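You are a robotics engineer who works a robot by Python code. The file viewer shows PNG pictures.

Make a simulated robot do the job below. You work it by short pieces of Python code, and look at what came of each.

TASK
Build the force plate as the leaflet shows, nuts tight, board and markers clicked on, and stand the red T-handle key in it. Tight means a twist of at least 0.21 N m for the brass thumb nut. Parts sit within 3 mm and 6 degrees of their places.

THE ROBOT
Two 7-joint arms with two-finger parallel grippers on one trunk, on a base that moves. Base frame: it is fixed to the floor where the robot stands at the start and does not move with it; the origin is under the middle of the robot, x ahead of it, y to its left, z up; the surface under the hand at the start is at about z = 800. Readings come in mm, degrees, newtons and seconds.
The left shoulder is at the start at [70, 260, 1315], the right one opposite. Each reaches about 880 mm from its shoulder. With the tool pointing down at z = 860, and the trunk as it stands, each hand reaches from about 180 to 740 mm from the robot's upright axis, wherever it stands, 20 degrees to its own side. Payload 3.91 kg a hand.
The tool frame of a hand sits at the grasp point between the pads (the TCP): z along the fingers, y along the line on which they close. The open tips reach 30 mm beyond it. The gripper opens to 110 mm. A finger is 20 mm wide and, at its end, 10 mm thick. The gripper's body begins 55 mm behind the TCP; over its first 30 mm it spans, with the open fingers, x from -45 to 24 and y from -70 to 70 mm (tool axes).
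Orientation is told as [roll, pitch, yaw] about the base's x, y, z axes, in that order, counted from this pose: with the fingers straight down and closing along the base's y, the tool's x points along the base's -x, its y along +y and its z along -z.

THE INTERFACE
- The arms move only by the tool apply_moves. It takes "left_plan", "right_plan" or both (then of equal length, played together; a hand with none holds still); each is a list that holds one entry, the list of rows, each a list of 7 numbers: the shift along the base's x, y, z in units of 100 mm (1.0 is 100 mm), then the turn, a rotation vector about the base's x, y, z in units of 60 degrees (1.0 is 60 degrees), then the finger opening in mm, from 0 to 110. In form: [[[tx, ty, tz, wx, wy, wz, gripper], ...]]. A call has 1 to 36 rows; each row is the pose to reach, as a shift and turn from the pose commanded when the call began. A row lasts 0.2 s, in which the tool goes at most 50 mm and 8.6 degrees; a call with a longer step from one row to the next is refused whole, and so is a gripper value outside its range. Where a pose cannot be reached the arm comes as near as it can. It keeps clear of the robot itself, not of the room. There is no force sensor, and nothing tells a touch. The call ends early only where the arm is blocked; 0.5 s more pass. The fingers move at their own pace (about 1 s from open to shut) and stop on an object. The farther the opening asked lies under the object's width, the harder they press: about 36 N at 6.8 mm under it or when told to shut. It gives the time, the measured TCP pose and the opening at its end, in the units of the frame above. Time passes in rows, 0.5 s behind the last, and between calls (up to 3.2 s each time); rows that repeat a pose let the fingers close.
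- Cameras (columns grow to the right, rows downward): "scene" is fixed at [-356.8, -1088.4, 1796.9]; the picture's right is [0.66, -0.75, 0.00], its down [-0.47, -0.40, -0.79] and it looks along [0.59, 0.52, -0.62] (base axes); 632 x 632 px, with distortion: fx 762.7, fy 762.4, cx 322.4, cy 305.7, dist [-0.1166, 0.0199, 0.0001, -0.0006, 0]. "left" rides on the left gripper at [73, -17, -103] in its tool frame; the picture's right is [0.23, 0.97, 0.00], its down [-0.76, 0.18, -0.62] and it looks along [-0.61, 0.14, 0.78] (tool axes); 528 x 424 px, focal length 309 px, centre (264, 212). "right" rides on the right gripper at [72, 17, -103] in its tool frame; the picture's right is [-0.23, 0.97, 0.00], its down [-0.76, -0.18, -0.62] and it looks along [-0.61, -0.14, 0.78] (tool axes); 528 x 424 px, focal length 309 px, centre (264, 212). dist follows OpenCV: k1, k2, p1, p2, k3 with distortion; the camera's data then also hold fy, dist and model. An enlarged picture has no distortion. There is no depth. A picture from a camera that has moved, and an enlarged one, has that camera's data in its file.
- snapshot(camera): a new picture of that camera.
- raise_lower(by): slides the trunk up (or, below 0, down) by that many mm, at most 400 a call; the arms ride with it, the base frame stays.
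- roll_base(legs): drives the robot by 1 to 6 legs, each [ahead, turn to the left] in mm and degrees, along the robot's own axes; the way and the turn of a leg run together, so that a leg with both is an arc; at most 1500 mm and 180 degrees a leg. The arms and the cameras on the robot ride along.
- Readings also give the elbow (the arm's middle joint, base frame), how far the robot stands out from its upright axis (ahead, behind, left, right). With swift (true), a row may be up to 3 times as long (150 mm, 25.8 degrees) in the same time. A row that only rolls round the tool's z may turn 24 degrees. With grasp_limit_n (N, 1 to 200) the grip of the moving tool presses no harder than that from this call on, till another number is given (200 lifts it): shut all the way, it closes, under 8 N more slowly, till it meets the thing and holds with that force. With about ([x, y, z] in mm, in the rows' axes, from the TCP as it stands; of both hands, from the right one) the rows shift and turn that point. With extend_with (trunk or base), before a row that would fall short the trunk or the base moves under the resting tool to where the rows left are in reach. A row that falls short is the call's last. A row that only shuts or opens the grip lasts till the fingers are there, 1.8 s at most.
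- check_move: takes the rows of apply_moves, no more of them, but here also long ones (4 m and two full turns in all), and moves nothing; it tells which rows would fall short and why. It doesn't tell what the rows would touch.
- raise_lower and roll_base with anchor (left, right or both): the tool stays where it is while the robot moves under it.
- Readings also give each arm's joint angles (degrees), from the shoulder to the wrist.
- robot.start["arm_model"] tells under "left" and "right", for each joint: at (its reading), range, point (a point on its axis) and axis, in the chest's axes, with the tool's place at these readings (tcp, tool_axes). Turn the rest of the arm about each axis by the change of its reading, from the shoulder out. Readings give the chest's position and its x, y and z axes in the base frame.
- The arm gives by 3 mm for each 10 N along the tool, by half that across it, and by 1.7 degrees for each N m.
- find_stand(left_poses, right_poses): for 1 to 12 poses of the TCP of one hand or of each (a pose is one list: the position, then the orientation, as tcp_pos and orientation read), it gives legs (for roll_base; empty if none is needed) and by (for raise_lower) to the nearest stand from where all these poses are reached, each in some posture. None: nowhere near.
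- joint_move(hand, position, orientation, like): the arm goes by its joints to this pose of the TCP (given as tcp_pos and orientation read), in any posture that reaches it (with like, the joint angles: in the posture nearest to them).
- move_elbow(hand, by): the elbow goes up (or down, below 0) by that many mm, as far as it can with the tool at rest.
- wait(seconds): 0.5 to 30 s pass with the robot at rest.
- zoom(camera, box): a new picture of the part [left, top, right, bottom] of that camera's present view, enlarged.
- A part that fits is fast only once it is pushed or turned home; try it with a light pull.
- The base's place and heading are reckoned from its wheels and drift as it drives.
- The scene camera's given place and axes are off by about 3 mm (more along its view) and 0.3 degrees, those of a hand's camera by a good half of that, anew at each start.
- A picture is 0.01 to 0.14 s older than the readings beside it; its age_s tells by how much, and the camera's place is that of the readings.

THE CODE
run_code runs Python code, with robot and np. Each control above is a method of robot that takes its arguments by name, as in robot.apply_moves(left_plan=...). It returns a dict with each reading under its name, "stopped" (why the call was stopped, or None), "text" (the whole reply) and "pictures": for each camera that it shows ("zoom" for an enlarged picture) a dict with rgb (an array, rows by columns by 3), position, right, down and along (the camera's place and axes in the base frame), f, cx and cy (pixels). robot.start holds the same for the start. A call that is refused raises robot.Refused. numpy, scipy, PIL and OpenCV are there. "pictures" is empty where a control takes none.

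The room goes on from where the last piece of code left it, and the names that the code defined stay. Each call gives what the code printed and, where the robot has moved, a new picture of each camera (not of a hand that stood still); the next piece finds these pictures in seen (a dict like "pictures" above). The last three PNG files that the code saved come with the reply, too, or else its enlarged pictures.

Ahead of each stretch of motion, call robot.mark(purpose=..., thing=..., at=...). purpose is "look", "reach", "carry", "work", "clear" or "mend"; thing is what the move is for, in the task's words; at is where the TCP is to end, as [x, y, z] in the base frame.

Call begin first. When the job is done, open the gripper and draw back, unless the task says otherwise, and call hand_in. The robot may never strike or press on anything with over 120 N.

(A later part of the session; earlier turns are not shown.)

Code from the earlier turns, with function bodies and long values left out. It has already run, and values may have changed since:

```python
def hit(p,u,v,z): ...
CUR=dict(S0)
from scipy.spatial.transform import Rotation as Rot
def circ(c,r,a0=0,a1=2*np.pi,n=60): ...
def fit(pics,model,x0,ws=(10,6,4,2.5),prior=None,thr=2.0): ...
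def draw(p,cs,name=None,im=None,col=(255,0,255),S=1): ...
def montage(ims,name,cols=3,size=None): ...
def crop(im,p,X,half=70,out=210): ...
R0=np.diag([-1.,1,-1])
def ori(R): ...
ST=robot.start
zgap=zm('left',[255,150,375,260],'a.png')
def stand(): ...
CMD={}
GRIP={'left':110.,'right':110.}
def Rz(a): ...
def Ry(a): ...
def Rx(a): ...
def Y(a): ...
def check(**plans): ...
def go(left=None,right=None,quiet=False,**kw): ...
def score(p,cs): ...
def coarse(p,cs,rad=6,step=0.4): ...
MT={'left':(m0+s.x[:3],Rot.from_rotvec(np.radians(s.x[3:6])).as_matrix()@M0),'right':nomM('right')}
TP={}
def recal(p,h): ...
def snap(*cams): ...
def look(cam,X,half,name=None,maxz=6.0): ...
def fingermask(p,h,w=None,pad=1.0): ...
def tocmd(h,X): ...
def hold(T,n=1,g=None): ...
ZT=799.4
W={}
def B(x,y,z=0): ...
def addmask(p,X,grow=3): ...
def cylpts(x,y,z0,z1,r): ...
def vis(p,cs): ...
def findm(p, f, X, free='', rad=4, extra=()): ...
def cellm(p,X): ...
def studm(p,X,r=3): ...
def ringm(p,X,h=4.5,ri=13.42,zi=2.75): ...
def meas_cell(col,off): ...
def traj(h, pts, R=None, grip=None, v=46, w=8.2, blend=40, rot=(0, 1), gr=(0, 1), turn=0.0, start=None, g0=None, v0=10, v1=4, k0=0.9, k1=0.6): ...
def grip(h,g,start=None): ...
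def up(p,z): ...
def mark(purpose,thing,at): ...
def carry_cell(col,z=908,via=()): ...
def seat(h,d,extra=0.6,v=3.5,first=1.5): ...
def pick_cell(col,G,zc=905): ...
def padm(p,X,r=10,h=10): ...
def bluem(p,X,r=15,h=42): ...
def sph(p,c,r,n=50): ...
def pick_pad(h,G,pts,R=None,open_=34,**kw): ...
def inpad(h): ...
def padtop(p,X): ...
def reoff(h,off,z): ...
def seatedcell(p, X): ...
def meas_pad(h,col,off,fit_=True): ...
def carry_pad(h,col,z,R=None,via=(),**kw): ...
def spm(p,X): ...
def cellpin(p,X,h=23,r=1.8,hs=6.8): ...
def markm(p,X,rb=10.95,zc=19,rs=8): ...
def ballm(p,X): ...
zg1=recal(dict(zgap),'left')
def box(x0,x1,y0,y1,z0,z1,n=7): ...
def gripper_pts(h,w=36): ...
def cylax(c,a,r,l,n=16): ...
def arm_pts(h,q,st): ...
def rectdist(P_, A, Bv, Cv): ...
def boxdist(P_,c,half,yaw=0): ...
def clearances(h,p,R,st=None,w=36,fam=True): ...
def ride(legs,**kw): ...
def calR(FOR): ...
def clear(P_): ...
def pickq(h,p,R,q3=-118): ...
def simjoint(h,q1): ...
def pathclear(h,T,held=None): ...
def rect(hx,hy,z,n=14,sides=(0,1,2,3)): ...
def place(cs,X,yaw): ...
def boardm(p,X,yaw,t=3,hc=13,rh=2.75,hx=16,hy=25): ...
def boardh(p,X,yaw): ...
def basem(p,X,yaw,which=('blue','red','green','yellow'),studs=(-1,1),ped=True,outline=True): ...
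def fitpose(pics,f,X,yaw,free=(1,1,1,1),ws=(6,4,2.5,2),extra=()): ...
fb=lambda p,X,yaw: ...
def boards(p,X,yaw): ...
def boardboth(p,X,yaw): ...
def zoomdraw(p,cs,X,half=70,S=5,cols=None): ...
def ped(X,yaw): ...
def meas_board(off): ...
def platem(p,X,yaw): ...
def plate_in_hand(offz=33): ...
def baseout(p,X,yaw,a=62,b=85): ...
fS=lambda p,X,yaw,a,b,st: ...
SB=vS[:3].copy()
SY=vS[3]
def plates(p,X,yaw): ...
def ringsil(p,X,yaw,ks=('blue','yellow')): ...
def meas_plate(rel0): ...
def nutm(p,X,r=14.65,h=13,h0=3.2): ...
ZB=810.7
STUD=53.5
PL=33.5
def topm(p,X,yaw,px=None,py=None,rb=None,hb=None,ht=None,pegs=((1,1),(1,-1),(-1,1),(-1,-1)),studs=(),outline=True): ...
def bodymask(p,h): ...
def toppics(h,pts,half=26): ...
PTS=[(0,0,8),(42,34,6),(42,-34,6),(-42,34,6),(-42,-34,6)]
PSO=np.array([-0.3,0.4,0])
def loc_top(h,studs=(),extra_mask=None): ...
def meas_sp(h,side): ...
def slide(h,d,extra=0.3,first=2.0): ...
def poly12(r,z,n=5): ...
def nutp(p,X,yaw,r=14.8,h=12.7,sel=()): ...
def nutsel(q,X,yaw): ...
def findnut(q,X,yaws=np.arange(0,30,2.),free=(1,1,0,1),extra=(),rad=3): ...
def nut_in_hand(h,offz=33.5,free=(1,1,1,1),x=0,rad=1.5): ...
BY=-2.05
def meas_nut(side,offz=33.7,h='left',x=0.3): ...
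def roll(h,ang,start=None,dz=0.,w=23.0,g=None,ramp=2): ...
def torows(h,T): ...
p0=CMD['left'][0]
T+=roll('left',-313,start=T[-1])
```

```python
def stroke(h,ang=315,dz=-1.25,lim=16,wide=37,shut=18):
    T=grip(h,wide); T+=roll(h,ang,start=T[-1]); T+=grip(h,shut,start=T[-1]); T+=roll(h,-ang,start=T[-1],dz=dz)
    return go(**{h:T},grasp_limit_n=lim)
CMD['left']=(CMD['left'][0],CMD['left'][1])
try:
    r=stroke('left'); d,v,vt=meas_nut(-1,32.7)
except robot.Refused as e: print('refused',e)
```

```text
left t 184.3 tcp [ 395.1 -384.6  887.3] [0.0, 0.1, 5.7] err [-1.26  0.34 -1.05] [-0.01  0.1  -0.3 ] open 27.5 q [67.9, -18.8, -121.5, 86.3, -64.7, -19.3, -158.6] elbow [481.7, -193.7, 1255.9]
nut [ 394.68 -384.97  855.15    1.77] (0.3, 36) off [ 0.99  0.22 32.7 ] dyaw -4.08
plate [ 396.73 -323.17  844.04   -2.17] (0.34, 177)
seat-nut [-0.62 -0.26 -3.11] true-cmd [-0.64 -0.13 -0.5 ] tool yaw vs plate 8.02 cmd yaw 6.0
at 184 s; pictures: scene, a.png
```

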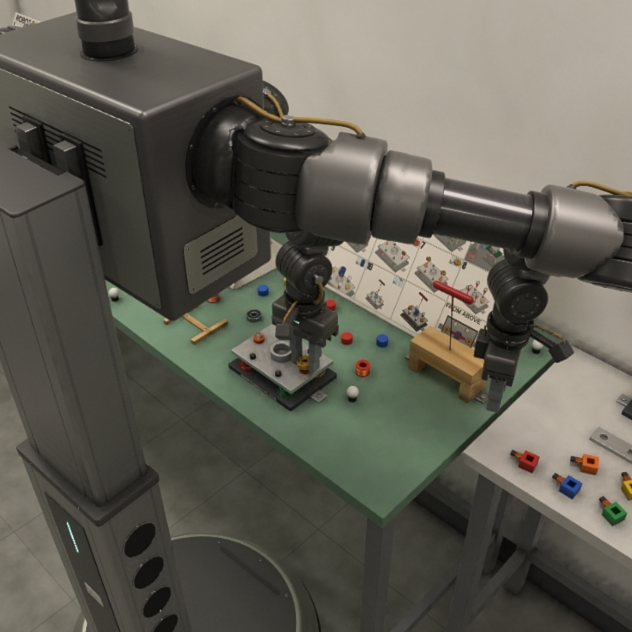

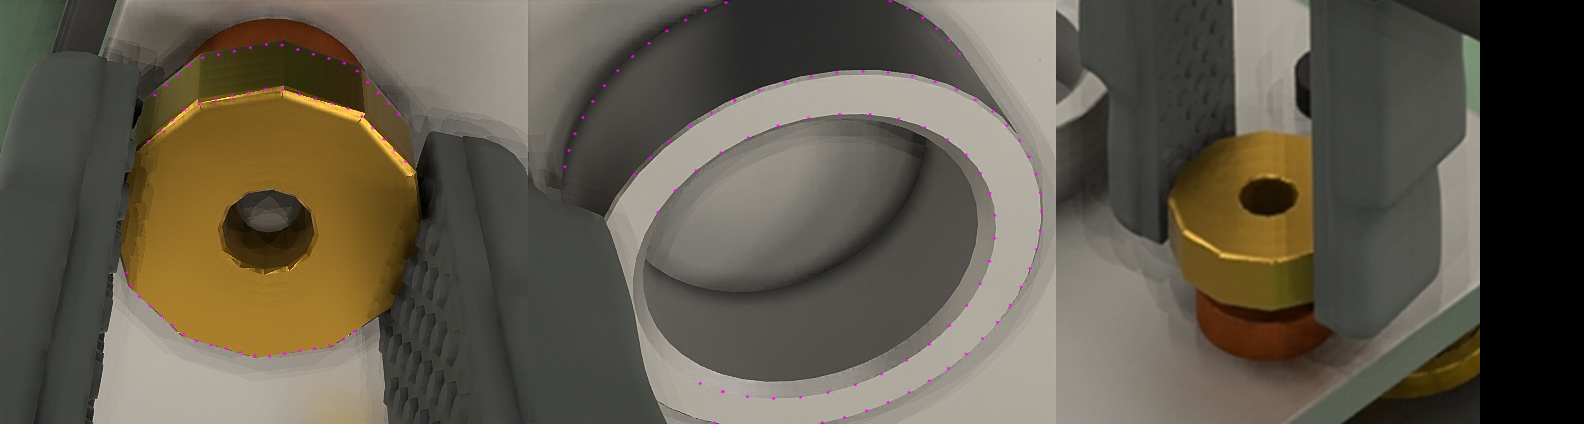

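```python
def nut_scene(side,z0,name=None):
    snap('scene'); X=SB+Rz(SY)@[0,62.5*side,0]; q=look('scene',X+[0,0,55],40)
    zs=np.arange(z0-2.5,z0+2.6,0.2); hole=lambda p,X,yaw:[circ(X+[0,0,12.6],4.3,n=40)]
    def m(p,X,yaw):
        ph=np.arctan2(p['position'][1]-X[1],p['position'][0]-X[0]); return hole(p,X,yaw)+[circ(X+[0,0,12.6],14.7,ph-2.6,ph+0.2,40),circ(X+[0,0,3.2],14.7,ph-1.4,ph+0.2,30)]
    z=max(zs,key=lambda z:score(q,m(q,X+[0,0,PL+8+z],0))); v,e,ims=fitpose([q],m,X+[0,0,PL+8+z],0,(0,0,1,0),ws=(3,2))
    print('nut above seat (scene)',round(v[2]-X[2]-PL-8,2),e); return v[2]-X[2]-PL-8,crop(q['rgb'],q,X+[0,0,52],70,420),crop(ims[0],q,X+[0,0,52],70,420)
z,i0,i1=nut_scene(-1,3.6)
r=stroke('left'); z,i2,i3=nut_scene(-1,z-1.25); snap('left'); v,o,i4,q=nut_in_hand('left',32,(1,1,0,1),x=0.8); montage([i1,i3,i4],'a.png',3)
```

```text
nut above seat (scene) 4.08 (0.25, 78)
left t 192.9 tcp [ 395.8 -385.5  886.4] [0.1, 0.1, 5.8] err [-0.56 -0.56 -0.7 ] [ 0.09  0.11 -0.2 ] open 27.5 q [67.1, -18.7, -121.0, 85.7, -65.2, -19.7, -159.2] elbow [479.4, -189.9, 1250.7]
nut above seat (scene) 2.94 (0.3, 79)
nut [ 395.03 -385.17  854.44   16.6 ] (0.24, 35) off [ 0.49  0.21 32.  ] dyaw 10.7
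at 193 s; pictures: scene, a.png
```

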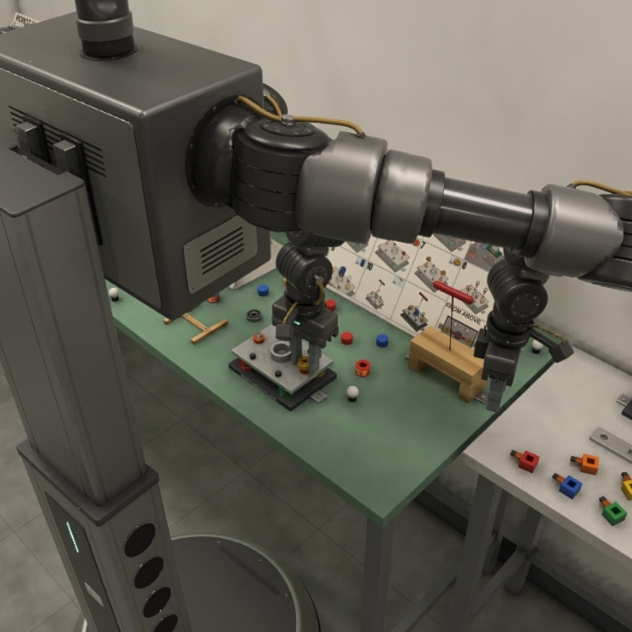

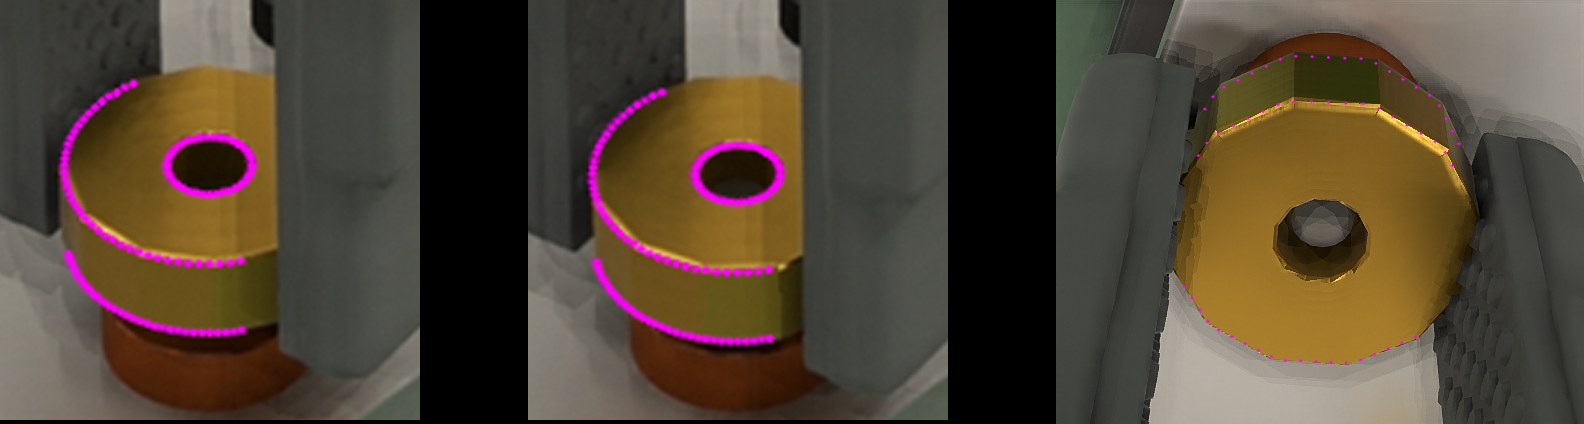

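```python
ims=[]
for k in range(3):
    r=stroke('left',dz=-1.05); z2,i2,i3=nut_scene(-1,z-1.0); snap('left'); v,o,i4,q=nut_in_hand('left',32,(1,1,0,1),x=0.6); ims+=[i2,q['rgb']]
    dz=z-z2; z=z2; print('sank',round(dz,2))
    if dz<0.85 or r['stopped'] or z<1.2: break
montage(ims,'a.png',2)
```

```text
left t 201.6 tcp [ 396.9 -385.5  885.1] [0.3, 0.1, 6.3] err [ 0.54 -0.56 -0.95] [0.29 0.13 0.3 ] open 27.5 q [66.5, -18.4, -120.5, 85.1, -65.7, -20.1, -159.6] elbow [478.6, -188.9, 1252.0]
nut above seat (scene) 1.87 (0.23, 79)
nut [ 394.86 -384.92  853.37    1.66] (0.38, 38) off [ 1.49  0.15 32.  ] dyaw -4.45
sank 1.07
left t 210.3 tcp [ 395.9 -385.8  884.9] [-0.1, 0.0, 5.9] err [-0.46 -0.86 -0.1 ] [-0.1  -0.01 -0.1 ] open 29.2 q [66.3, -18.1, -120.3, 85.4, -65.7, -20.5, -159.9] elbow [480.0, -186.9, 1248.8]
nut above seat (scene) 1.03 (0.21, 81)
nut [ 394.74 -385.75  852.48   -5.94] (0.27, 32) off [ 0.95  0.21 32.  ] dyaw -11.92
sank 0.84
at 210 s; pictures: scene, a.png
```

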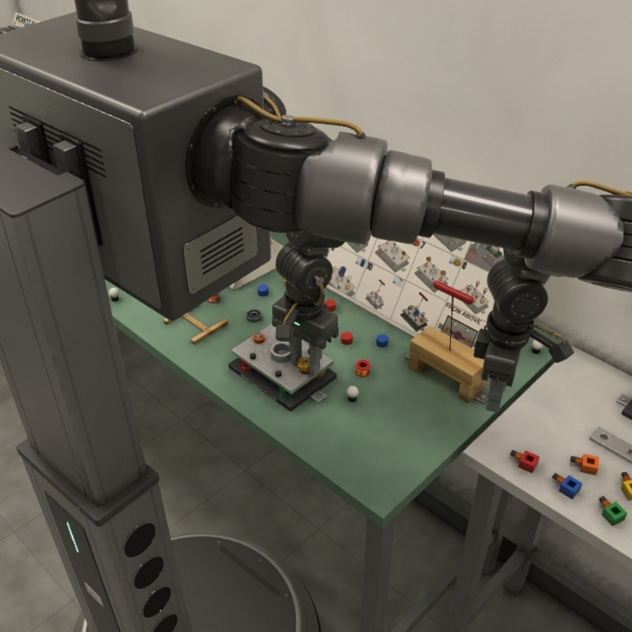

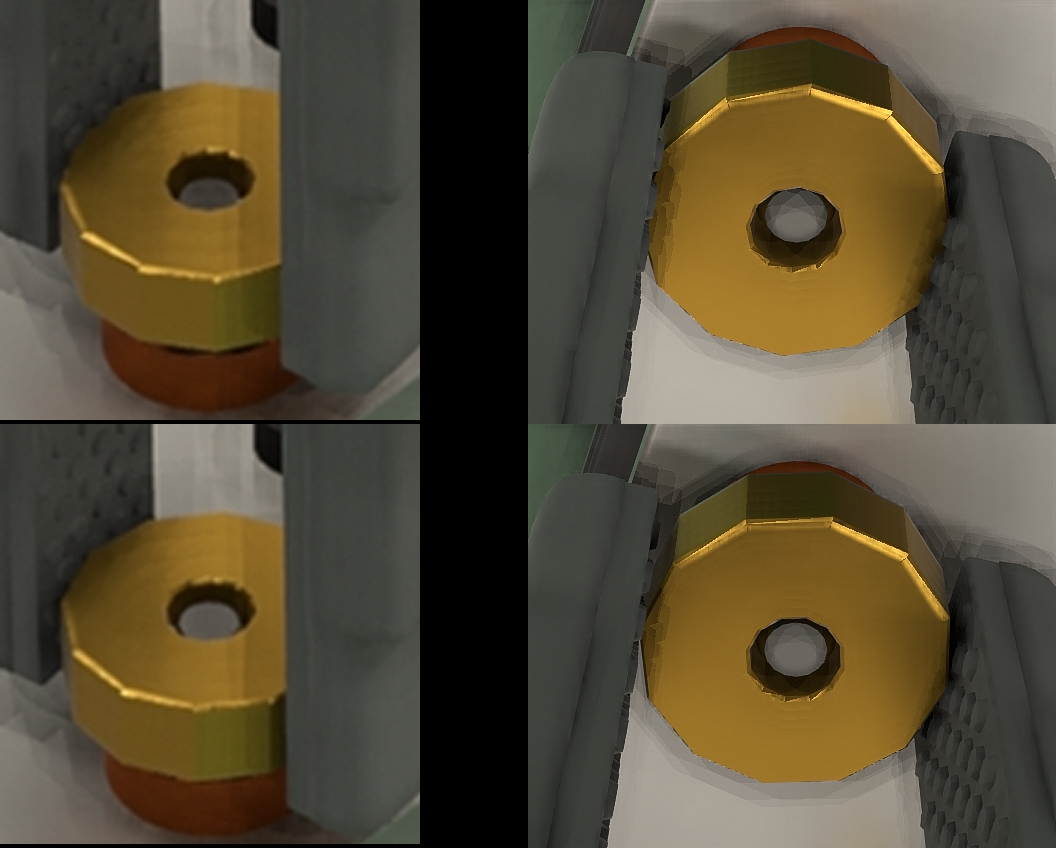

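```python
def yawmeas(h,side):
    snap(h); t,R=TP[h]; pics=toppics(h,PTS)+[bodymask(fingermask(look(h,B(0,0,PL),110),h),h)]
    nutc=B(0,62.5*side,PL)
    for q in pics: addmask(q,cylpts(nutc[0],nutc[1],nutc[2],nutc[2]+23,17),3)
    X0=B(0,0,PL); X0[:2]+=coarse(pics[0],topm(pics[0],X0,BY,pegs=()),4)
    f=lambda p,X,yaw: topm(p,X,yaw)+place(rect(55.7,80.1,-0.2,n=30),X,yaw)
    vt,e,ims=fitpose(pics,f,X0,BY,ws=(12,8,6,4,2.5,2))
    q=fingermask(look(h,nutc+[0,0,16],26),h); Xn=vt[:3]+Rz(vt[3])@[0,62.5*side,8.6]+PSO; vn,e2,i=findnut(q,Xn,rad=1.5,extra=())
    ty=ori(R)[2]-vt[3]; cy=ori(CMD[h][1])[2]
    print('cmd %.2f tool-plate %.2f lag %.2f | reading lag %.2f | nut-plate %.1f open %.1f'%(cy,ty,((ty-cy+180)%360-180),((ST[h+'_orientation'][2]-cy+180)%360-180),(vn[3]-vt[3])%30,ST[h+'_opening']),e,e2); return i[0],ims[-1]
i0,j0=yawmeas('left',-1)
T=grip('left',37); T+=roll('left',72,start=T[-1]); T+=grip('left',18,start=T[-1]); T+=roll('left',-2,start=T[-1])
go(left=T,grasp_limit_n=24); i1,j1=yawmeas('left',-1)
go(left=roll('left',-5,w=3),quiet=True); i2,j2=yawmeas('left',-1)
montage([i0,i1,i2,j0,j1,j2],'a.png',3)
```

```text
cmd 6.00 tool-plate 7.92 lag 1.92 | reading lag -0.10 | nut-plate 26.5 open 29.2 (0.4, 435) (0.42, 34)
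left t 213.4 tcp [ 394.4 -384.5  885.2] [0.0, 0.2, 76.3] err [-1.96  0.44  0.2 ] [-0.19  0.05  0.3 ] open 27.5 q [60.1, -15.1, -111.4, 83.5, -73.6, -27.0, -94.6] elbow [467.0, -166.5, 1214.9]
cmd 76.00 tool-plate 78.54 lag 2.54 | reading lag 0.30 | nut-plate 23.4 open 27.5 (0.37, 151) (0.52, 39)
cmd 71.00 tool-plate 74.47 lag 3.47 | reading lag 1.00 | nut-plate 22.5 open 27.4 (0.38, 135) (0.31, 31)
at 214 s; pictures: scene, left, a.png
```

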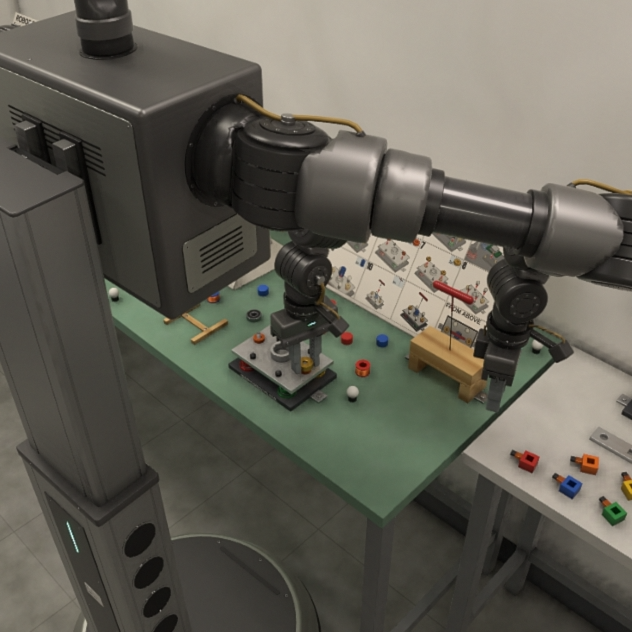

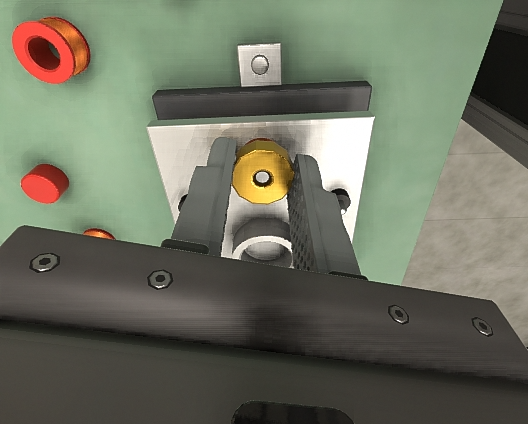

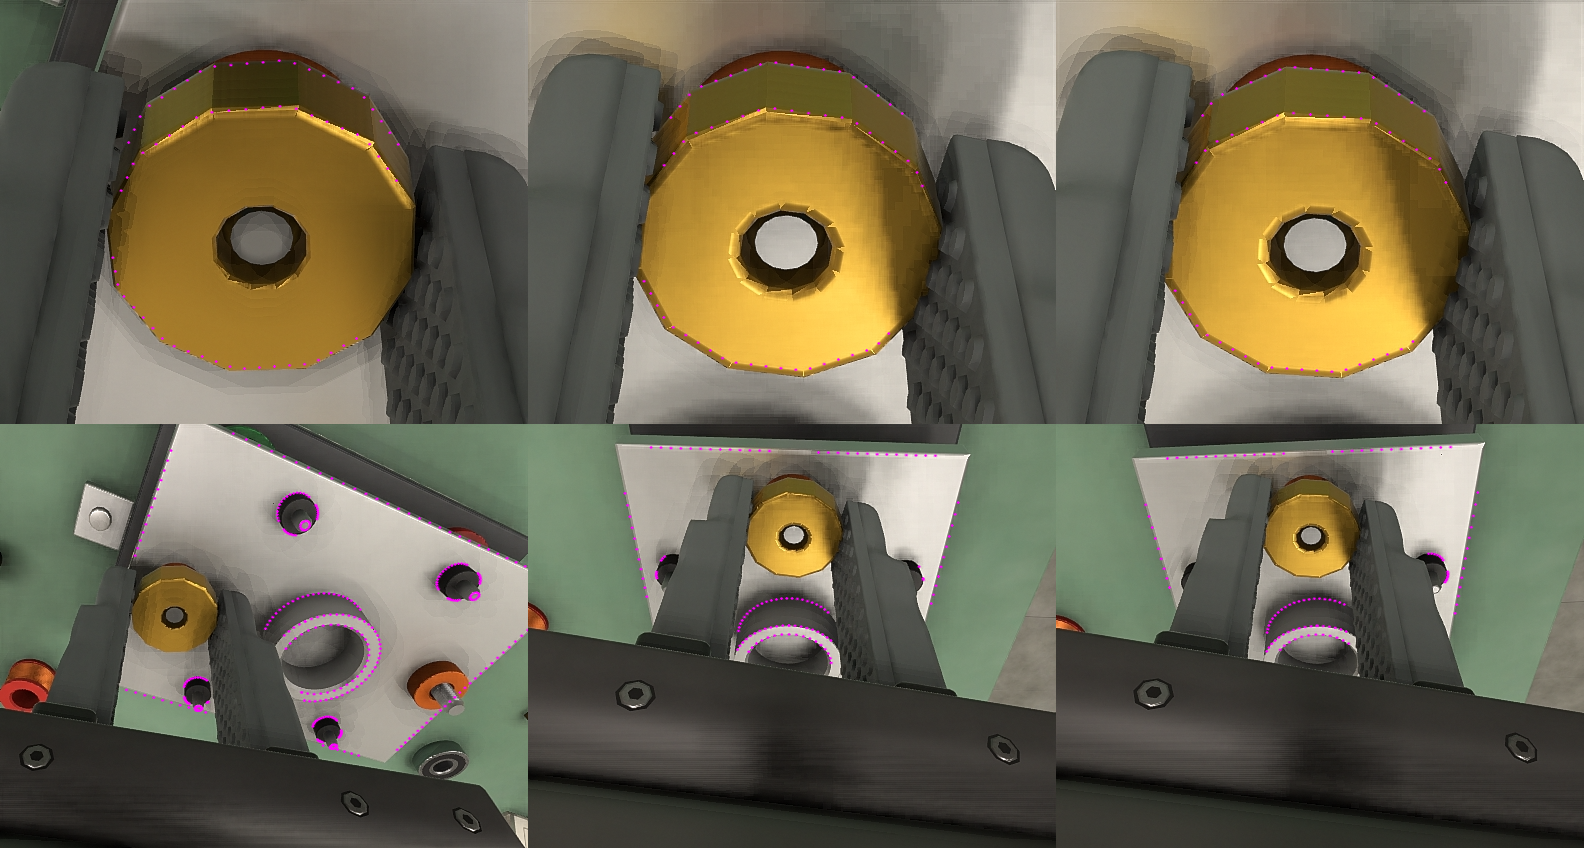

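```python
stf=[230,-307,1.6,1400.5]
for lean in(0,6,9,12):
    Rn=Rx(-lean)@Y(268); G=W['nut2']+[0,0,8]-Rn@[-3,0,26]
    print(lean,G); clearances('left',G,Rn,stf,w=42); clearances('left',G+[0,lean*1.0,100],Rn,stf,w=42)
vn,e,ims=findnut(ims_q if False else recal(dict(zgap),'left') if False else zg1,W['nut2']+[0,0,0],rad=4); print(vn,e)
```

```text
0 [ 761.68 -132.8   833.4 ]
  gripper {'force': 0, 'wall': 40, 'table': 4}
   [  76.    4. -142.   64.  -36.    7.   67.] 4 {'motor': 54, 'force': 5, 'wall': 50}
   [  66.   10. -113.   58.  -55.   -6.   47.] 29 {'motor': 50, 'force': 1, 'wall': 40}
   [  67.   10. -117.   59.  -53.   -5.   49.] 30 {'motor': 51, 'force': 0, 'wall': 42}
   [  29.  -17.   -1.   53.   66.  -75. -149.] 6 {'motor': 54, 'force': 1, 'wall': 48}
  gripper {'motor': 47, 'force': 1, 'wall': 40}
   [  91.    7. -143.   82.  -38.    7.   75.] 4 {'motor': 69, 'force': 30, 'wall': 54}
   [  87.   11. -133.   81.  -47.    3.   69.] 14 {'motor': 68, 'force': 30, 'wall': 51}
   [  82.   14. -121.   79.  -56.   -2.   63.] 25 {'motor': 67, 'force': 31, 'wall': 47}
   [ 67.  18. -89.  73. -77. -19.  49.] 6 {'motor': 69, 'force': 30, 'wall': 27}
6 [ 761.68 -130.1   832.94]
  gripper {'force': 9, 'wall': 41, 'table': 2}
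   [  76.    8. -142.   65.  -30.    8.   65.] 5 {'motor': 38, 'force': 21, 'wall': 51}
   [  65.   15. -110.   60.  -51.   -5.   43.] 32 {'motor': 44, 'force': 15, 'wall': 44}
   [  66.   14. -113.   61.  -50.   -3.   45.] 34 {'motor': 44, 'force': 15, 'wall': 45}
   [ 31.   3. -11.  54. -66. -74. -21.] 18 {'motor': -1, 'force': 30, 'wall': 52}
  gripper {'motor': 39, 'force': 15, 'wall': 41}
   [  90.   12. -141.   84.  -33.    7.   71.] 5 {'motor': 60, 'force': 49, 'wall': 53}
   [  84.   17. -127.   82.  -45.    2.   63.] 19 {'motor': 58, 'force': 48, 'wall': 50}
   [  79.   20. -115.   80.  -55.   -2.   57.] 29 {'motor': 57, 'force': 49, 'wall': 47}
   [ 60.  22. -75.  73. -79. -23.  41.] 4 {'motor': 58, 'force': 48, 'wall': 29}
9 [ 761.68 -128.77  832.61]
  gripper {'force': 13, 'wall': 41, 'table': 1}
   [  75.   10. -140.   66.  -28.    9.   63.] 6 {'motor': 35, 'force': 29, 'wall': 51}
   [  64.   16. -108.   61.  -50.   -3.   41.] 34 {'motor': 39, 'force': 25, 'wall': 46}
   [  65.   16. -111.   61.  -48.   -2.   43.] 35 {'motor': 40, 'force': 25, 'wall': 47}
   [ 30.   3.  -6.  54. -65. -74. -25.] 18 {'motor': -2, 'force': 40, 'wall': 51}
  gripper {'motor': 39, 'force': 22, 'wall': 42}
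   [  90.   15. -141.   84.  -31.    7.   69.] 6 {'motor': 56, 'force': 58, 'wall': 53}
   [  84.   20. -126.   82.  -43.    3.   61.] 20 {'motor': 55, 'force': 59, 'wall': 51}
   [  78.   22. -114.   81.  -52.   -1.   55.] 31 {'motor': 54, 'force': 58, 'wall': 48}
   [ 59.  24. -75.  74. -77. -20.  39.] 6 {'motor': 54, 'force': 58, 'wall': 33}
12 [ 761.68 -127.46  832.21]
  gripper {'force': 18, 'wall': 41, 'table': 1}
   [  75.   11. -142.   66.  -23.   10.   63.] 5 {'motor': 30, 'force': 39, 'wall': 51}
   [  64.   18. -110.   61.  -46.   -0.   41.] 37 {'motor': 36, 'force': 36, 'wall': 49}
   [ 29.   2.  -1.  54. -65. -74. -29.] 18 {'motor': -2, 'force': 47, 'wall': 50}
  gripper {'motor': 39, 'force': 30, 'wall': 42}
   [  89.   17. -140.   84.  -28.    8.   67.] 6 {'motor': 53, 'force': 69, 'wall': 53}
   [  83.   22. -126.   83.  -41.    4.   59.] 21 {'motor': 52, 'force': 69, 'wall': 51}
   [  78.   25. -114.   81.  -50.    0.   53.] 33 {'motor': 51, 'force': 69, 'wall': 50}
   [ 56.  25. -69.  74. -78. -21.  35.] 6 {'motor': 52, 'force': 68, 'wall': 35}
[ 759.58 -134.77  799.4    12.97] (0.18, 72)
at 214 s; pictures: none, as the robot has not moved
```

```python
Rn=Rx(-10)@Y(268); p0=CMD['left'][0]; PRE=np.array([628,-100,1125.])
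T=traj('left',[up(p0,925),[500,-260,1040],PRE],R=Rn,turn=197,blend=[22,100],rot=(0.07,1),start=(p0,CMD['left'][1],38.),grip=42,v1=14); ch=check(left=T); print(len(T),ch,pathclear('left',T))
if 'short' not in ch:
    mark('clear','brass thumb nut',p0); go(left=grip('left',38),quiet=True,grasp_limit_n=200)
    mark('reach','second brass thumb nut',[761.6,-128,833]); go(left=T)
    snap('left'); r=ride([[128,0.5]]); snap('left','right','scene')
    q=fingermask(look('left',W['nut2']+[0,0,8],30),'left'); vn,e,ims=findnut(q,W['nut2'],rad=8); print(vn,e)
    montage(ims+[look('scene',B(0,0,30),100)['rgb']],'a.png',2)
```

```text
26 every row is in reach {'motor': 33, 'force': 155, 'wall': 176, 'key': 136, 'stand': 164, 'table': 71}
left t 220.7 tcp [ 627.8 -100.  1126.5] [0.2, -9.8, -91.9] err [-0.2  0.   1.5] [0.2  0.14 0.1 ] open 41.4 q [96.1, 32.4, -103.9, 98.8, -69.8, 7.6, 64.1] elbow [490.8, 132.5, 1432.2]
stand [ 216.  -308.2    1.6 1406. ]
left t 222.1 tcp [ 745.6  -92.8 1128.8] [0.3, -9.9, -91.3] err [-0.1  -0.82  1.9 ] [0.1  0.05 0.08] open 41.4 q [95.9, 32.5, -103.9, 98.8, -69.7, 7.6, 64.1] elbow [614.3, 140.7, 1435.9]
right t 222.1 tcp [ 608. -713.  959.] [-0.1, 0.3, 110.7] err [ 1.62 -0.12 -0.5 ] [-0.25 -0.2   0.06] open 37.6 q [78.9, 61.3, -117.1, 111.6, -56.9, -17.8, 27.2] elbow [504.8, -878.3, 1352.0]
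[ 755.74 -134.42  799.4     1.84] (0.4, 30)
at 222 s; pictures: scene, right, left, a.png
```

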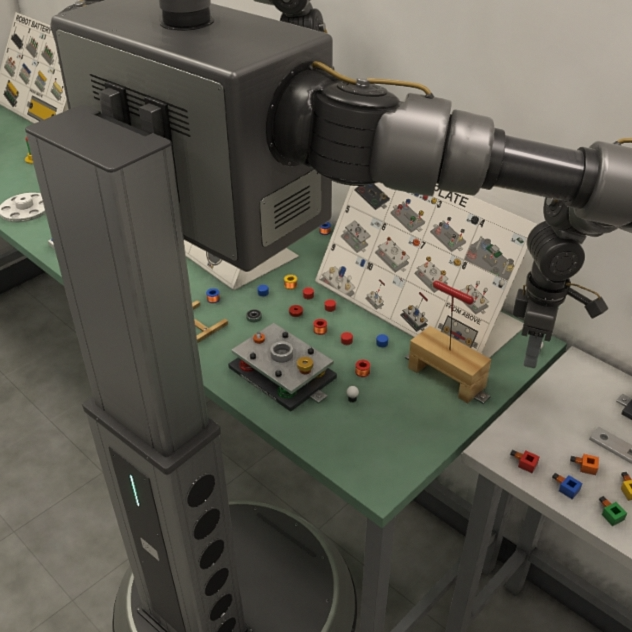

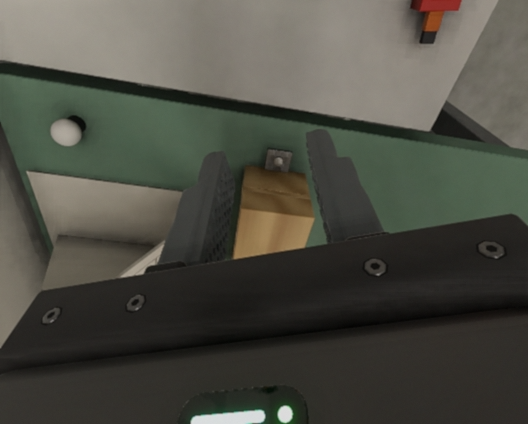

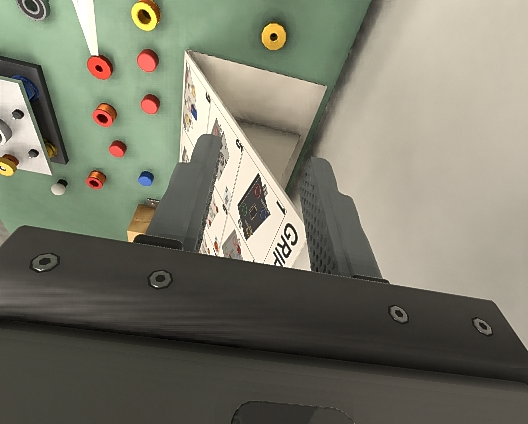

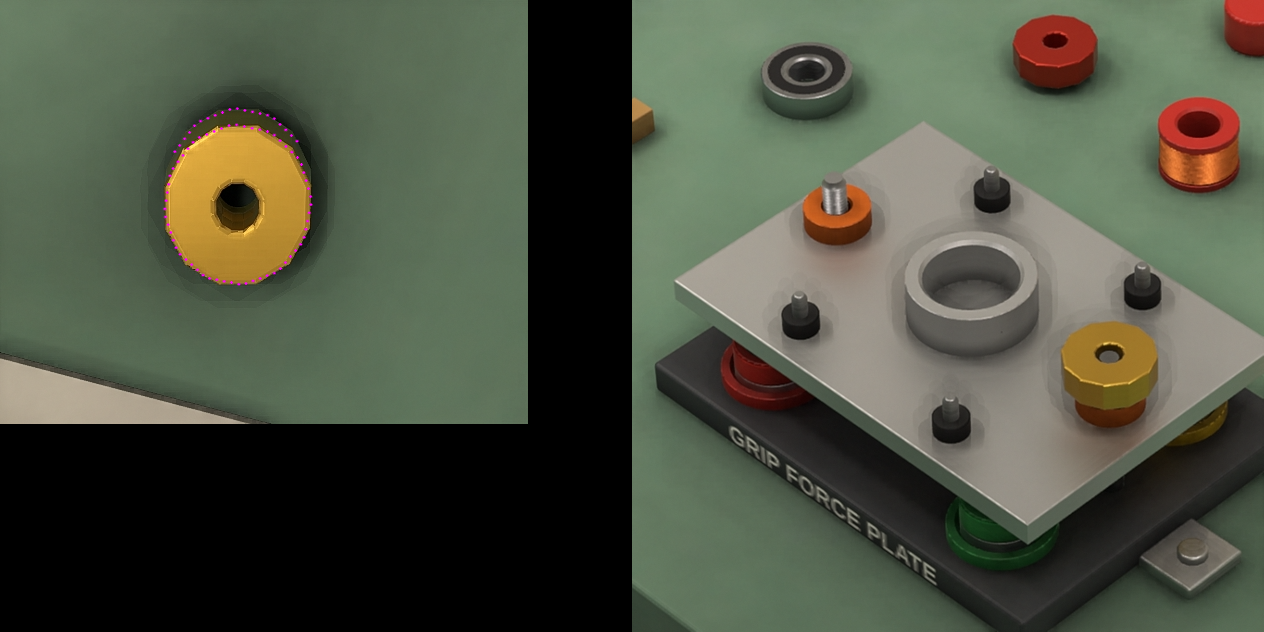

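```python
Lc=CUR['left']; print(hit(Lc,186,51,ZT+2),hit(Lc,326,87,ZT+3))
SH=np.array([-5,0.5,0]); N2=np.array([755.9,-134.4,ZT])
Rn=Rx(-10)@Y(269); G=N2+[0,0,8.5]-Rn@[-3,0,26]; ax=-Rn[:,2]
T=traj('left',[G+ax*230,G+ax*30],R=Rn,blend=30,v=38); print(len(T),pathclear('left',T+[(G,Rn,42.)]),check(left=T+[(G,Rn,42.)])); clearances('left',G,Rn,w=42)
go(left=T); snap('left'); print({a:int(b) for a,b in clear(arm_pts('left',ST['left_joint angles'],stand())).items()})
q=fingermask(look('left',N2+[0,0,8],26),'left'); vn,e,ims=findnut(q,N2,rad=4,extra=(15,12.6)); print(vn,e,TP['left'][0]-CMD['left'][0]); montage(ims,'a.png',1)
```

```text
[ 650.13 -178.11  801.4 ] [ 840.76 -183.55  802.4 ]
10 {'motor': 29, 'force': 15, 'wall': 41, 'key': 373, 'stand': 334, 'table': 2} every row is in reach
  gripper {'force': 15, 'wall': 41, 'table': 2}
   [  74.    9. -141.   62.  -26.   11.   63.] 6 {'motor': 30, 'force': 33, 'wall': 51}
   [  63.   16. -107.   57.  -49.   -1.   39.] 34 {'motor': 36, 'force': 30, 'wall': 49}
   [  64.   15. -110.   57.  -48.    0.   41.] 36 {'motor': 37, 'force': 30, 'wall': 49}
   [ 29.   2.  -3.  53. -59. -75. -33.] 24 {'motor': -1, 'force': 39, 'wall': 50}
left t 224.6 tcp [ 760.5 -119.9  860.9] [-0.1, -9.8, -90.8] err [ 4.55  1.82 -1.63] [0.2  0.27 0.17] open 41.4 q [68.6, 18.3, -112.2, 64.8, -48.5, 0.1, 45.6] elbow [619.7, 56.3, 1259.2]
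{'motor': 43, 'force': 39, 'wall': 45, 'key': 402, 'stand': 408, 'table': 205}
[ 757.96 -133.62  799.4    12.59   15.09   12.68] (0.11, 78) [ 4.53  1.43 -1.1 ]
at 225 s; pictures: scene, right, left, a.png
```

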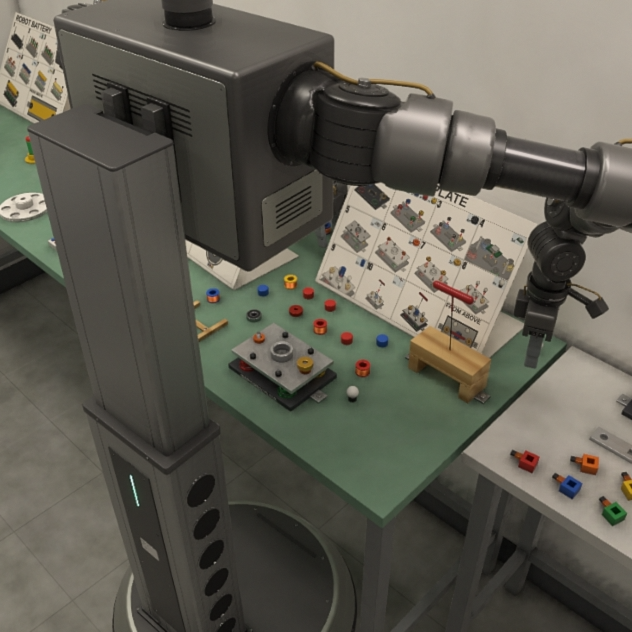

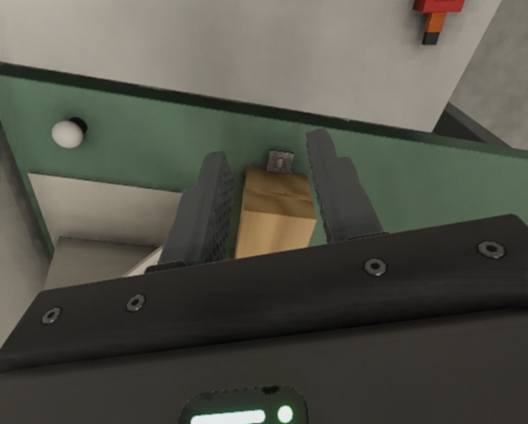

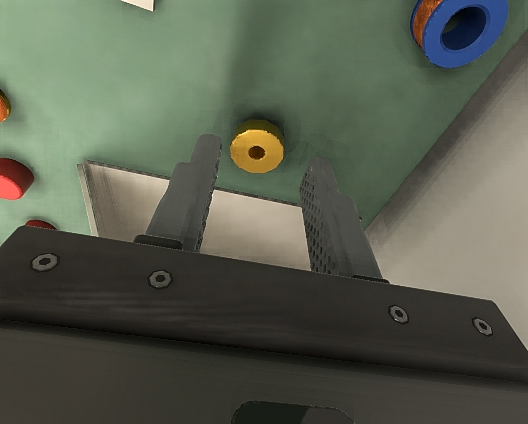

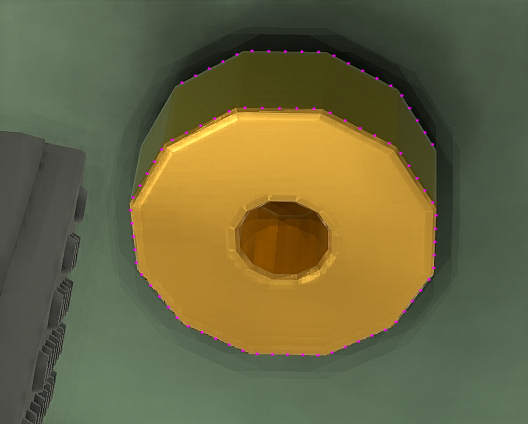

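```python
CMD['left']=(CMD['left'][0]+[3.5,1.2,-0.8],CMD['left'][1]); SH=np.array([-3.2,1.2,0])
Rn=Rx(-10)@Y(274); G=tocmd('left',vn[:3]+[0,0,8.7]-Rn@[-3,0,26]); ax=-Rn[:,2]
T=hold(traj('left',[G+ax*14,G],R=Rn,blend=6,v=10,rot=(0,0.5)),1,20); print(pathclear('left',T)); go(left=T); snap('left')
t,R=TP['left']; q=fingermask(look('left',vn[:3]+[0,0,8],26),'left'); v2,e,ims=findnut(q,vn[:3],rad=3,free=(1,1,0,1)); off=R.T@(v2[:3]-t); RN=R.T.copy(); print(v2,e,off,t-CMD['left'][0]); montage(ims,'a.png',1)
```

```text
{'motor': 42, 'force': 11, 'wall': 40, 'key': 368, 'stand': 330, 'table': 2}
left t 226.3 tcp [ 757.7 -127.1  833.5] [-1.2, -9.9, -85.9] err [ 0.98 -0.72  0.01] [ 0.04  0.49 -0.05] open 27.1 q [64.9, 15.9, -111.4, 58.8, -47.2, 0.5, 47.5] elbow [615.9, 35.2, 1235.8]
[ 757.89 -135.    799.4    12.13] (0.25, 28) [-2.33  0.59 35.02] [ 0.69 -0.3   0.02]
at 226 s; pictures: scene, left, a.png
```

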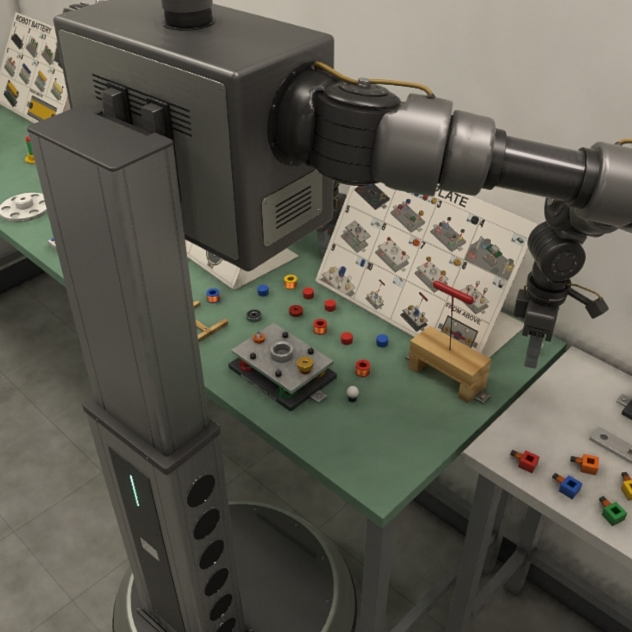

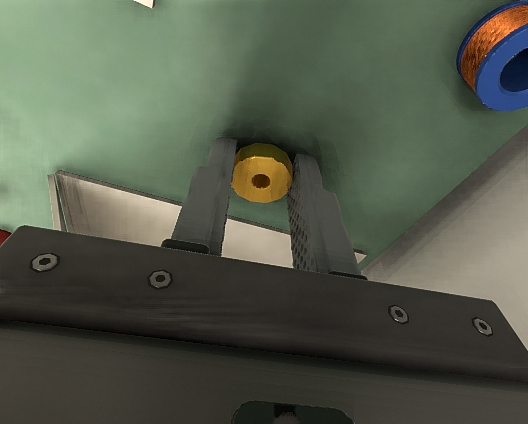

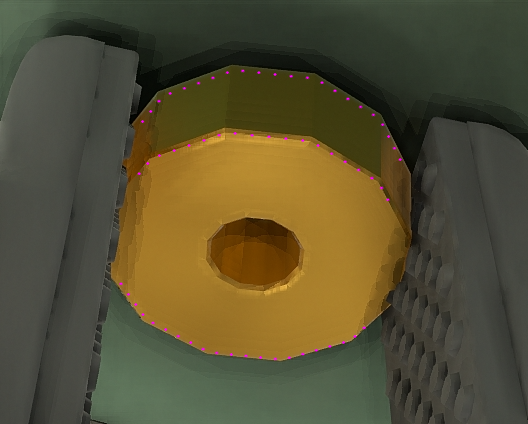

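```python
p0,Rn=CMD['left']; ax=-Rn[:,2]
T=traj('left',[p0+ax*150,p0+ax*300+[8,-10,0]],blend=30,v=40,v1=14); print(len(T),pathclear('left',T),check(left=T))
mark('carry','second brass thumb nut',B(0,62.5,STUD+28)); r=go(left=T)
if not r['stopped']:
    ride([[-128,-0.5]]); snap('left','right','scene')
```

```text
9 {'motor': 27, 'force': 14, 'wall': 34, 'key': 368, 'stand': 334, 'table': 18} every row is in reach
left t 228.5 tcp [ 763.   -84.8 1126.6] [-1.0, -9.7, -85.7] err [-1.72 -0.51 -2.33] [0.25 0.31 0.19] open 27.0 q [95.2, 32.4, -101.7, 95.0, -72.1, 8.5, 65.9] elbow [616.9, 140.0, 1423.8]
stand [  94.  -311.2    1.2 1403.2]
left t 230.5 tcp [ 639.8  -91.8 1125.7] [-1.0, -9.9, -86.1] err [ 0.16 -0.69 -1.61] [0.06 0.3  0.14] open 27.0 q [95.1, 32.2, -101.7, 94.7, -72.0, 8.6, 65.8] elbow [485.7, 133.7, 1425.6]
right t 230.5 tcp [ 482.5 -718.2  955.9] [0.1, 0.1, 110.3] err [ 2.6  -0.08 -1.8 ] [-0.13  0.06  0.01] open 37.6 q [79.3, 61.5, -117.0, 112.0, -57.4, -17.7, 27.4] elbow [376.7, -882.5, 1349.0]
at 230 s; pictures: scene, right, left
```

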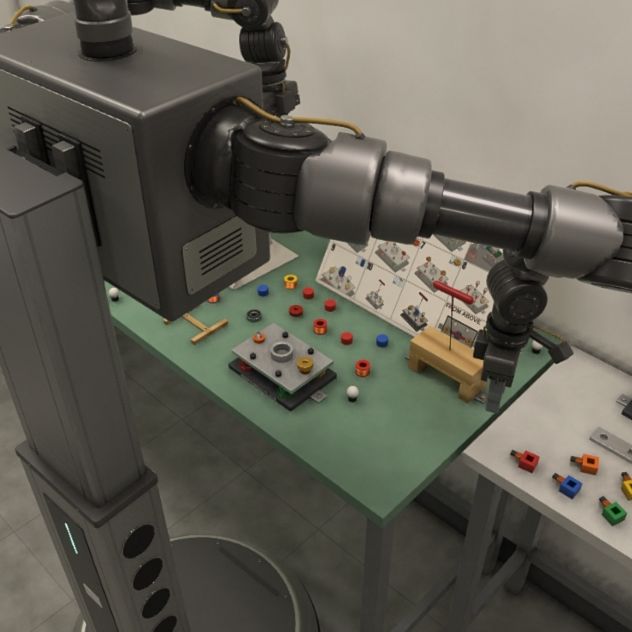

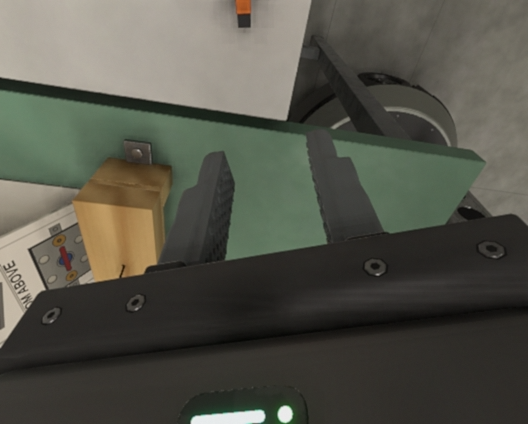

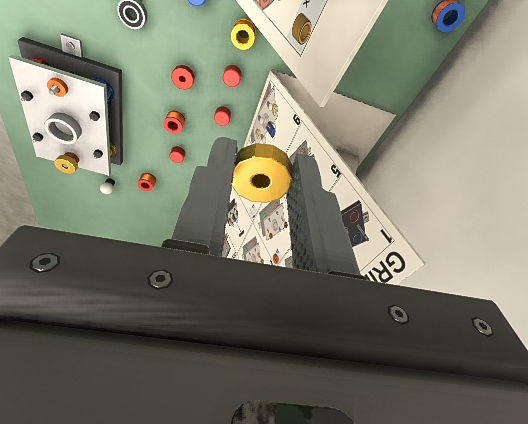

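```python
SH=np.zeros(3)
def nut6(h,off0,lean0,yaw0=None,freelean=True):
    t,R=TP[h]; X=t+R@off0; q=fingermask(look(h,X+[0,0,8],26),h)
    def mk(o,yaw,lean,sel):
        Rl=R@Ry(lean)@R0  # nut frame, z up along its axis
        cs=nutp(q,np.zeros(3),yaw,15.05,12.65,sel=sel); return [c@Rl.T+t+R@o for c in cs]
    sel0=lambda yaw:[i for i,c in enumerate(place(poly12(15,3),np.zeros(3),yaw)) if (R0@c.mean(0))[0]>8]
    if yaw0 is None: yaw0=max(np.arange(-15,15,2.),key=lambda a:score(q,mk(off0,a,lean0,sel0(a))))
    sel=sel0(yaw0); x0=np.r_[off0,yaw0,lean0]; pr=np.array([.05,.05,.05,.05,.05 if freelean else 30])
    v,e=fit([q],lambda p,v:mk(v[:3],v[3],v[4],sel),x0,ws=(8,5,3.5,2.5,2),prior=lambda v:(v-x0)*pr); print('nut in tool',v,e)
    return v,draw(q,vis(q,mk(v[:3],v[3],v[4],sel)))
n_=RN@[0,0,1.]; lean0=np.degrees(np.arctan2(-n_[0],-n_[2])); print(n_,lean0)
vl,i=nut6('left',np.array([-1.8,0.2,34.0]),lean0); vl2,i2=nut6('left',vl[:3],lean0,freelean=False)
q=look('left',B(0,0,PL+5),70); X0=B(0,0,PL); X0[:2]+=coarse(q,topm(q,X0,BY),7); vt,e,ims=fitpose([q],lambda p,X,yaw:topm(p,X,yaw),X0,BY,(1,1,0,1)); print('plate',vt,e)
montage([i,i2]+ims,'a.png',3)
```

```text
[-0.17 -0.02 -0.98] 9.912619799004846
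nut in tool [-1.35  0.03 33.56  7.85 10.14] (0.16, 46)
nut in tool [-1.52  0.07 33.77  7.85  9.92] (0.21, 51)
plate [ 398.78 -322.58  844.2    -1.86] (0.52, 195)
at 230 s; pictures: a.png
```

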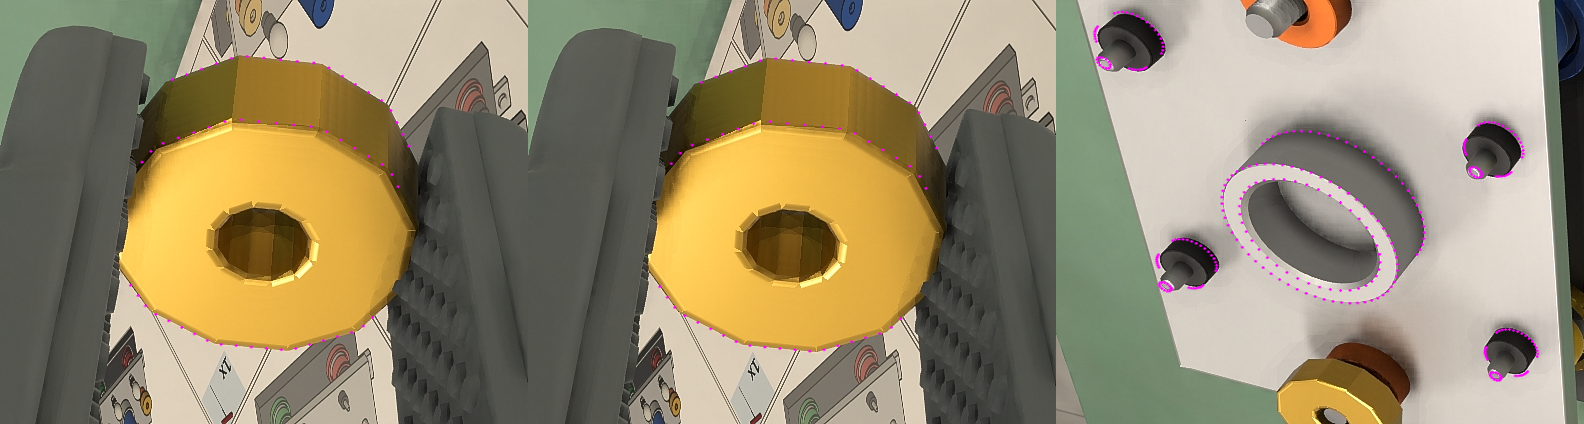

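```python
off=np.array([-1.45,0.05,33.7]); Rn=Y(274)@Ry(-10.05); BC=np.array([397.3,-323.0])
H=B(0,62.5,STUD+5)-Rn@off
T=traj('left',[[520,-170,1050],up(H,940),H],R=Rn,blend=[80,30]); ch=check(left=T); print(len(T),ch,pathclear('left',T))
def meas_nut2(side=1):
    h='left'; snap(h,'scene'); t,R=TP[h]; vl,i=nut6(h,off,10.05,7.85,freelean=False)
    m=MT[h][0]; mid=vl[:3]+Ry(10)@[0,0,-9]; k=(off[2]-8.86-m[2])/(mid[2]-m[2]); o=m+(mid-m)*k-Ry(10)@[0,0,-9]; c=t+R@o
    vt,ims=loc_top(h,extra_mask=[cylpts(c[0],c[1],c[2]+3,c[2]+13,15),cylpts(*B(0,-62.5,PL),ZB+PL+22,15)])
    s_=vt[:3]+Rz(vt[3])@[0,62.5*side,0]+PSO; d=s_+[0,0,8]-c; print('seat-nut',d,'true-cmd',t-CMD[h][0],'nut axis',R@Ry(10.05)@[0,0,-1])
    qs_=look('scene',B(0,62.5*side,55),40); montage([i,ims[0],crop(qs_['rgb'],qs_,SB+Rz(SY)@[0,62.5*side,55],106,424)],'a.png',3); return d
if 'short' not in ch: go(left=T); d=meas_nut2()
```

```text
12 every row is in reach {'motor': 31, 'force': 162, 'wall': 173, 'key': 256, 'stand': 248, 'table': 71}
left t 233.2 tcp [ 397.3 -253.7  899.9] [-0.1, -9.8, -85.6] err [-1.68 -0.45 -2.23] [0.24 0.12 0.38] open 27.0 q [64.1, 11.3, -114.1, 111.6, -60.1, -35.8, 96.5] elbow [491.4, 4.1, 1229.1]
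nut in tool [-1.34  0.04 33.61  7.82 10.05] (0.18, 51)
plate [ 397.24 -323.75  843.47   -1.91] (0.44, 143)
seat-nut [  1.17  -0.55 -15.28] true-cmd [-1.68  0.1  -2.42] nut axis [ 0. -0.  1.]
at 233 s; pictures: scene, left, a.png
```

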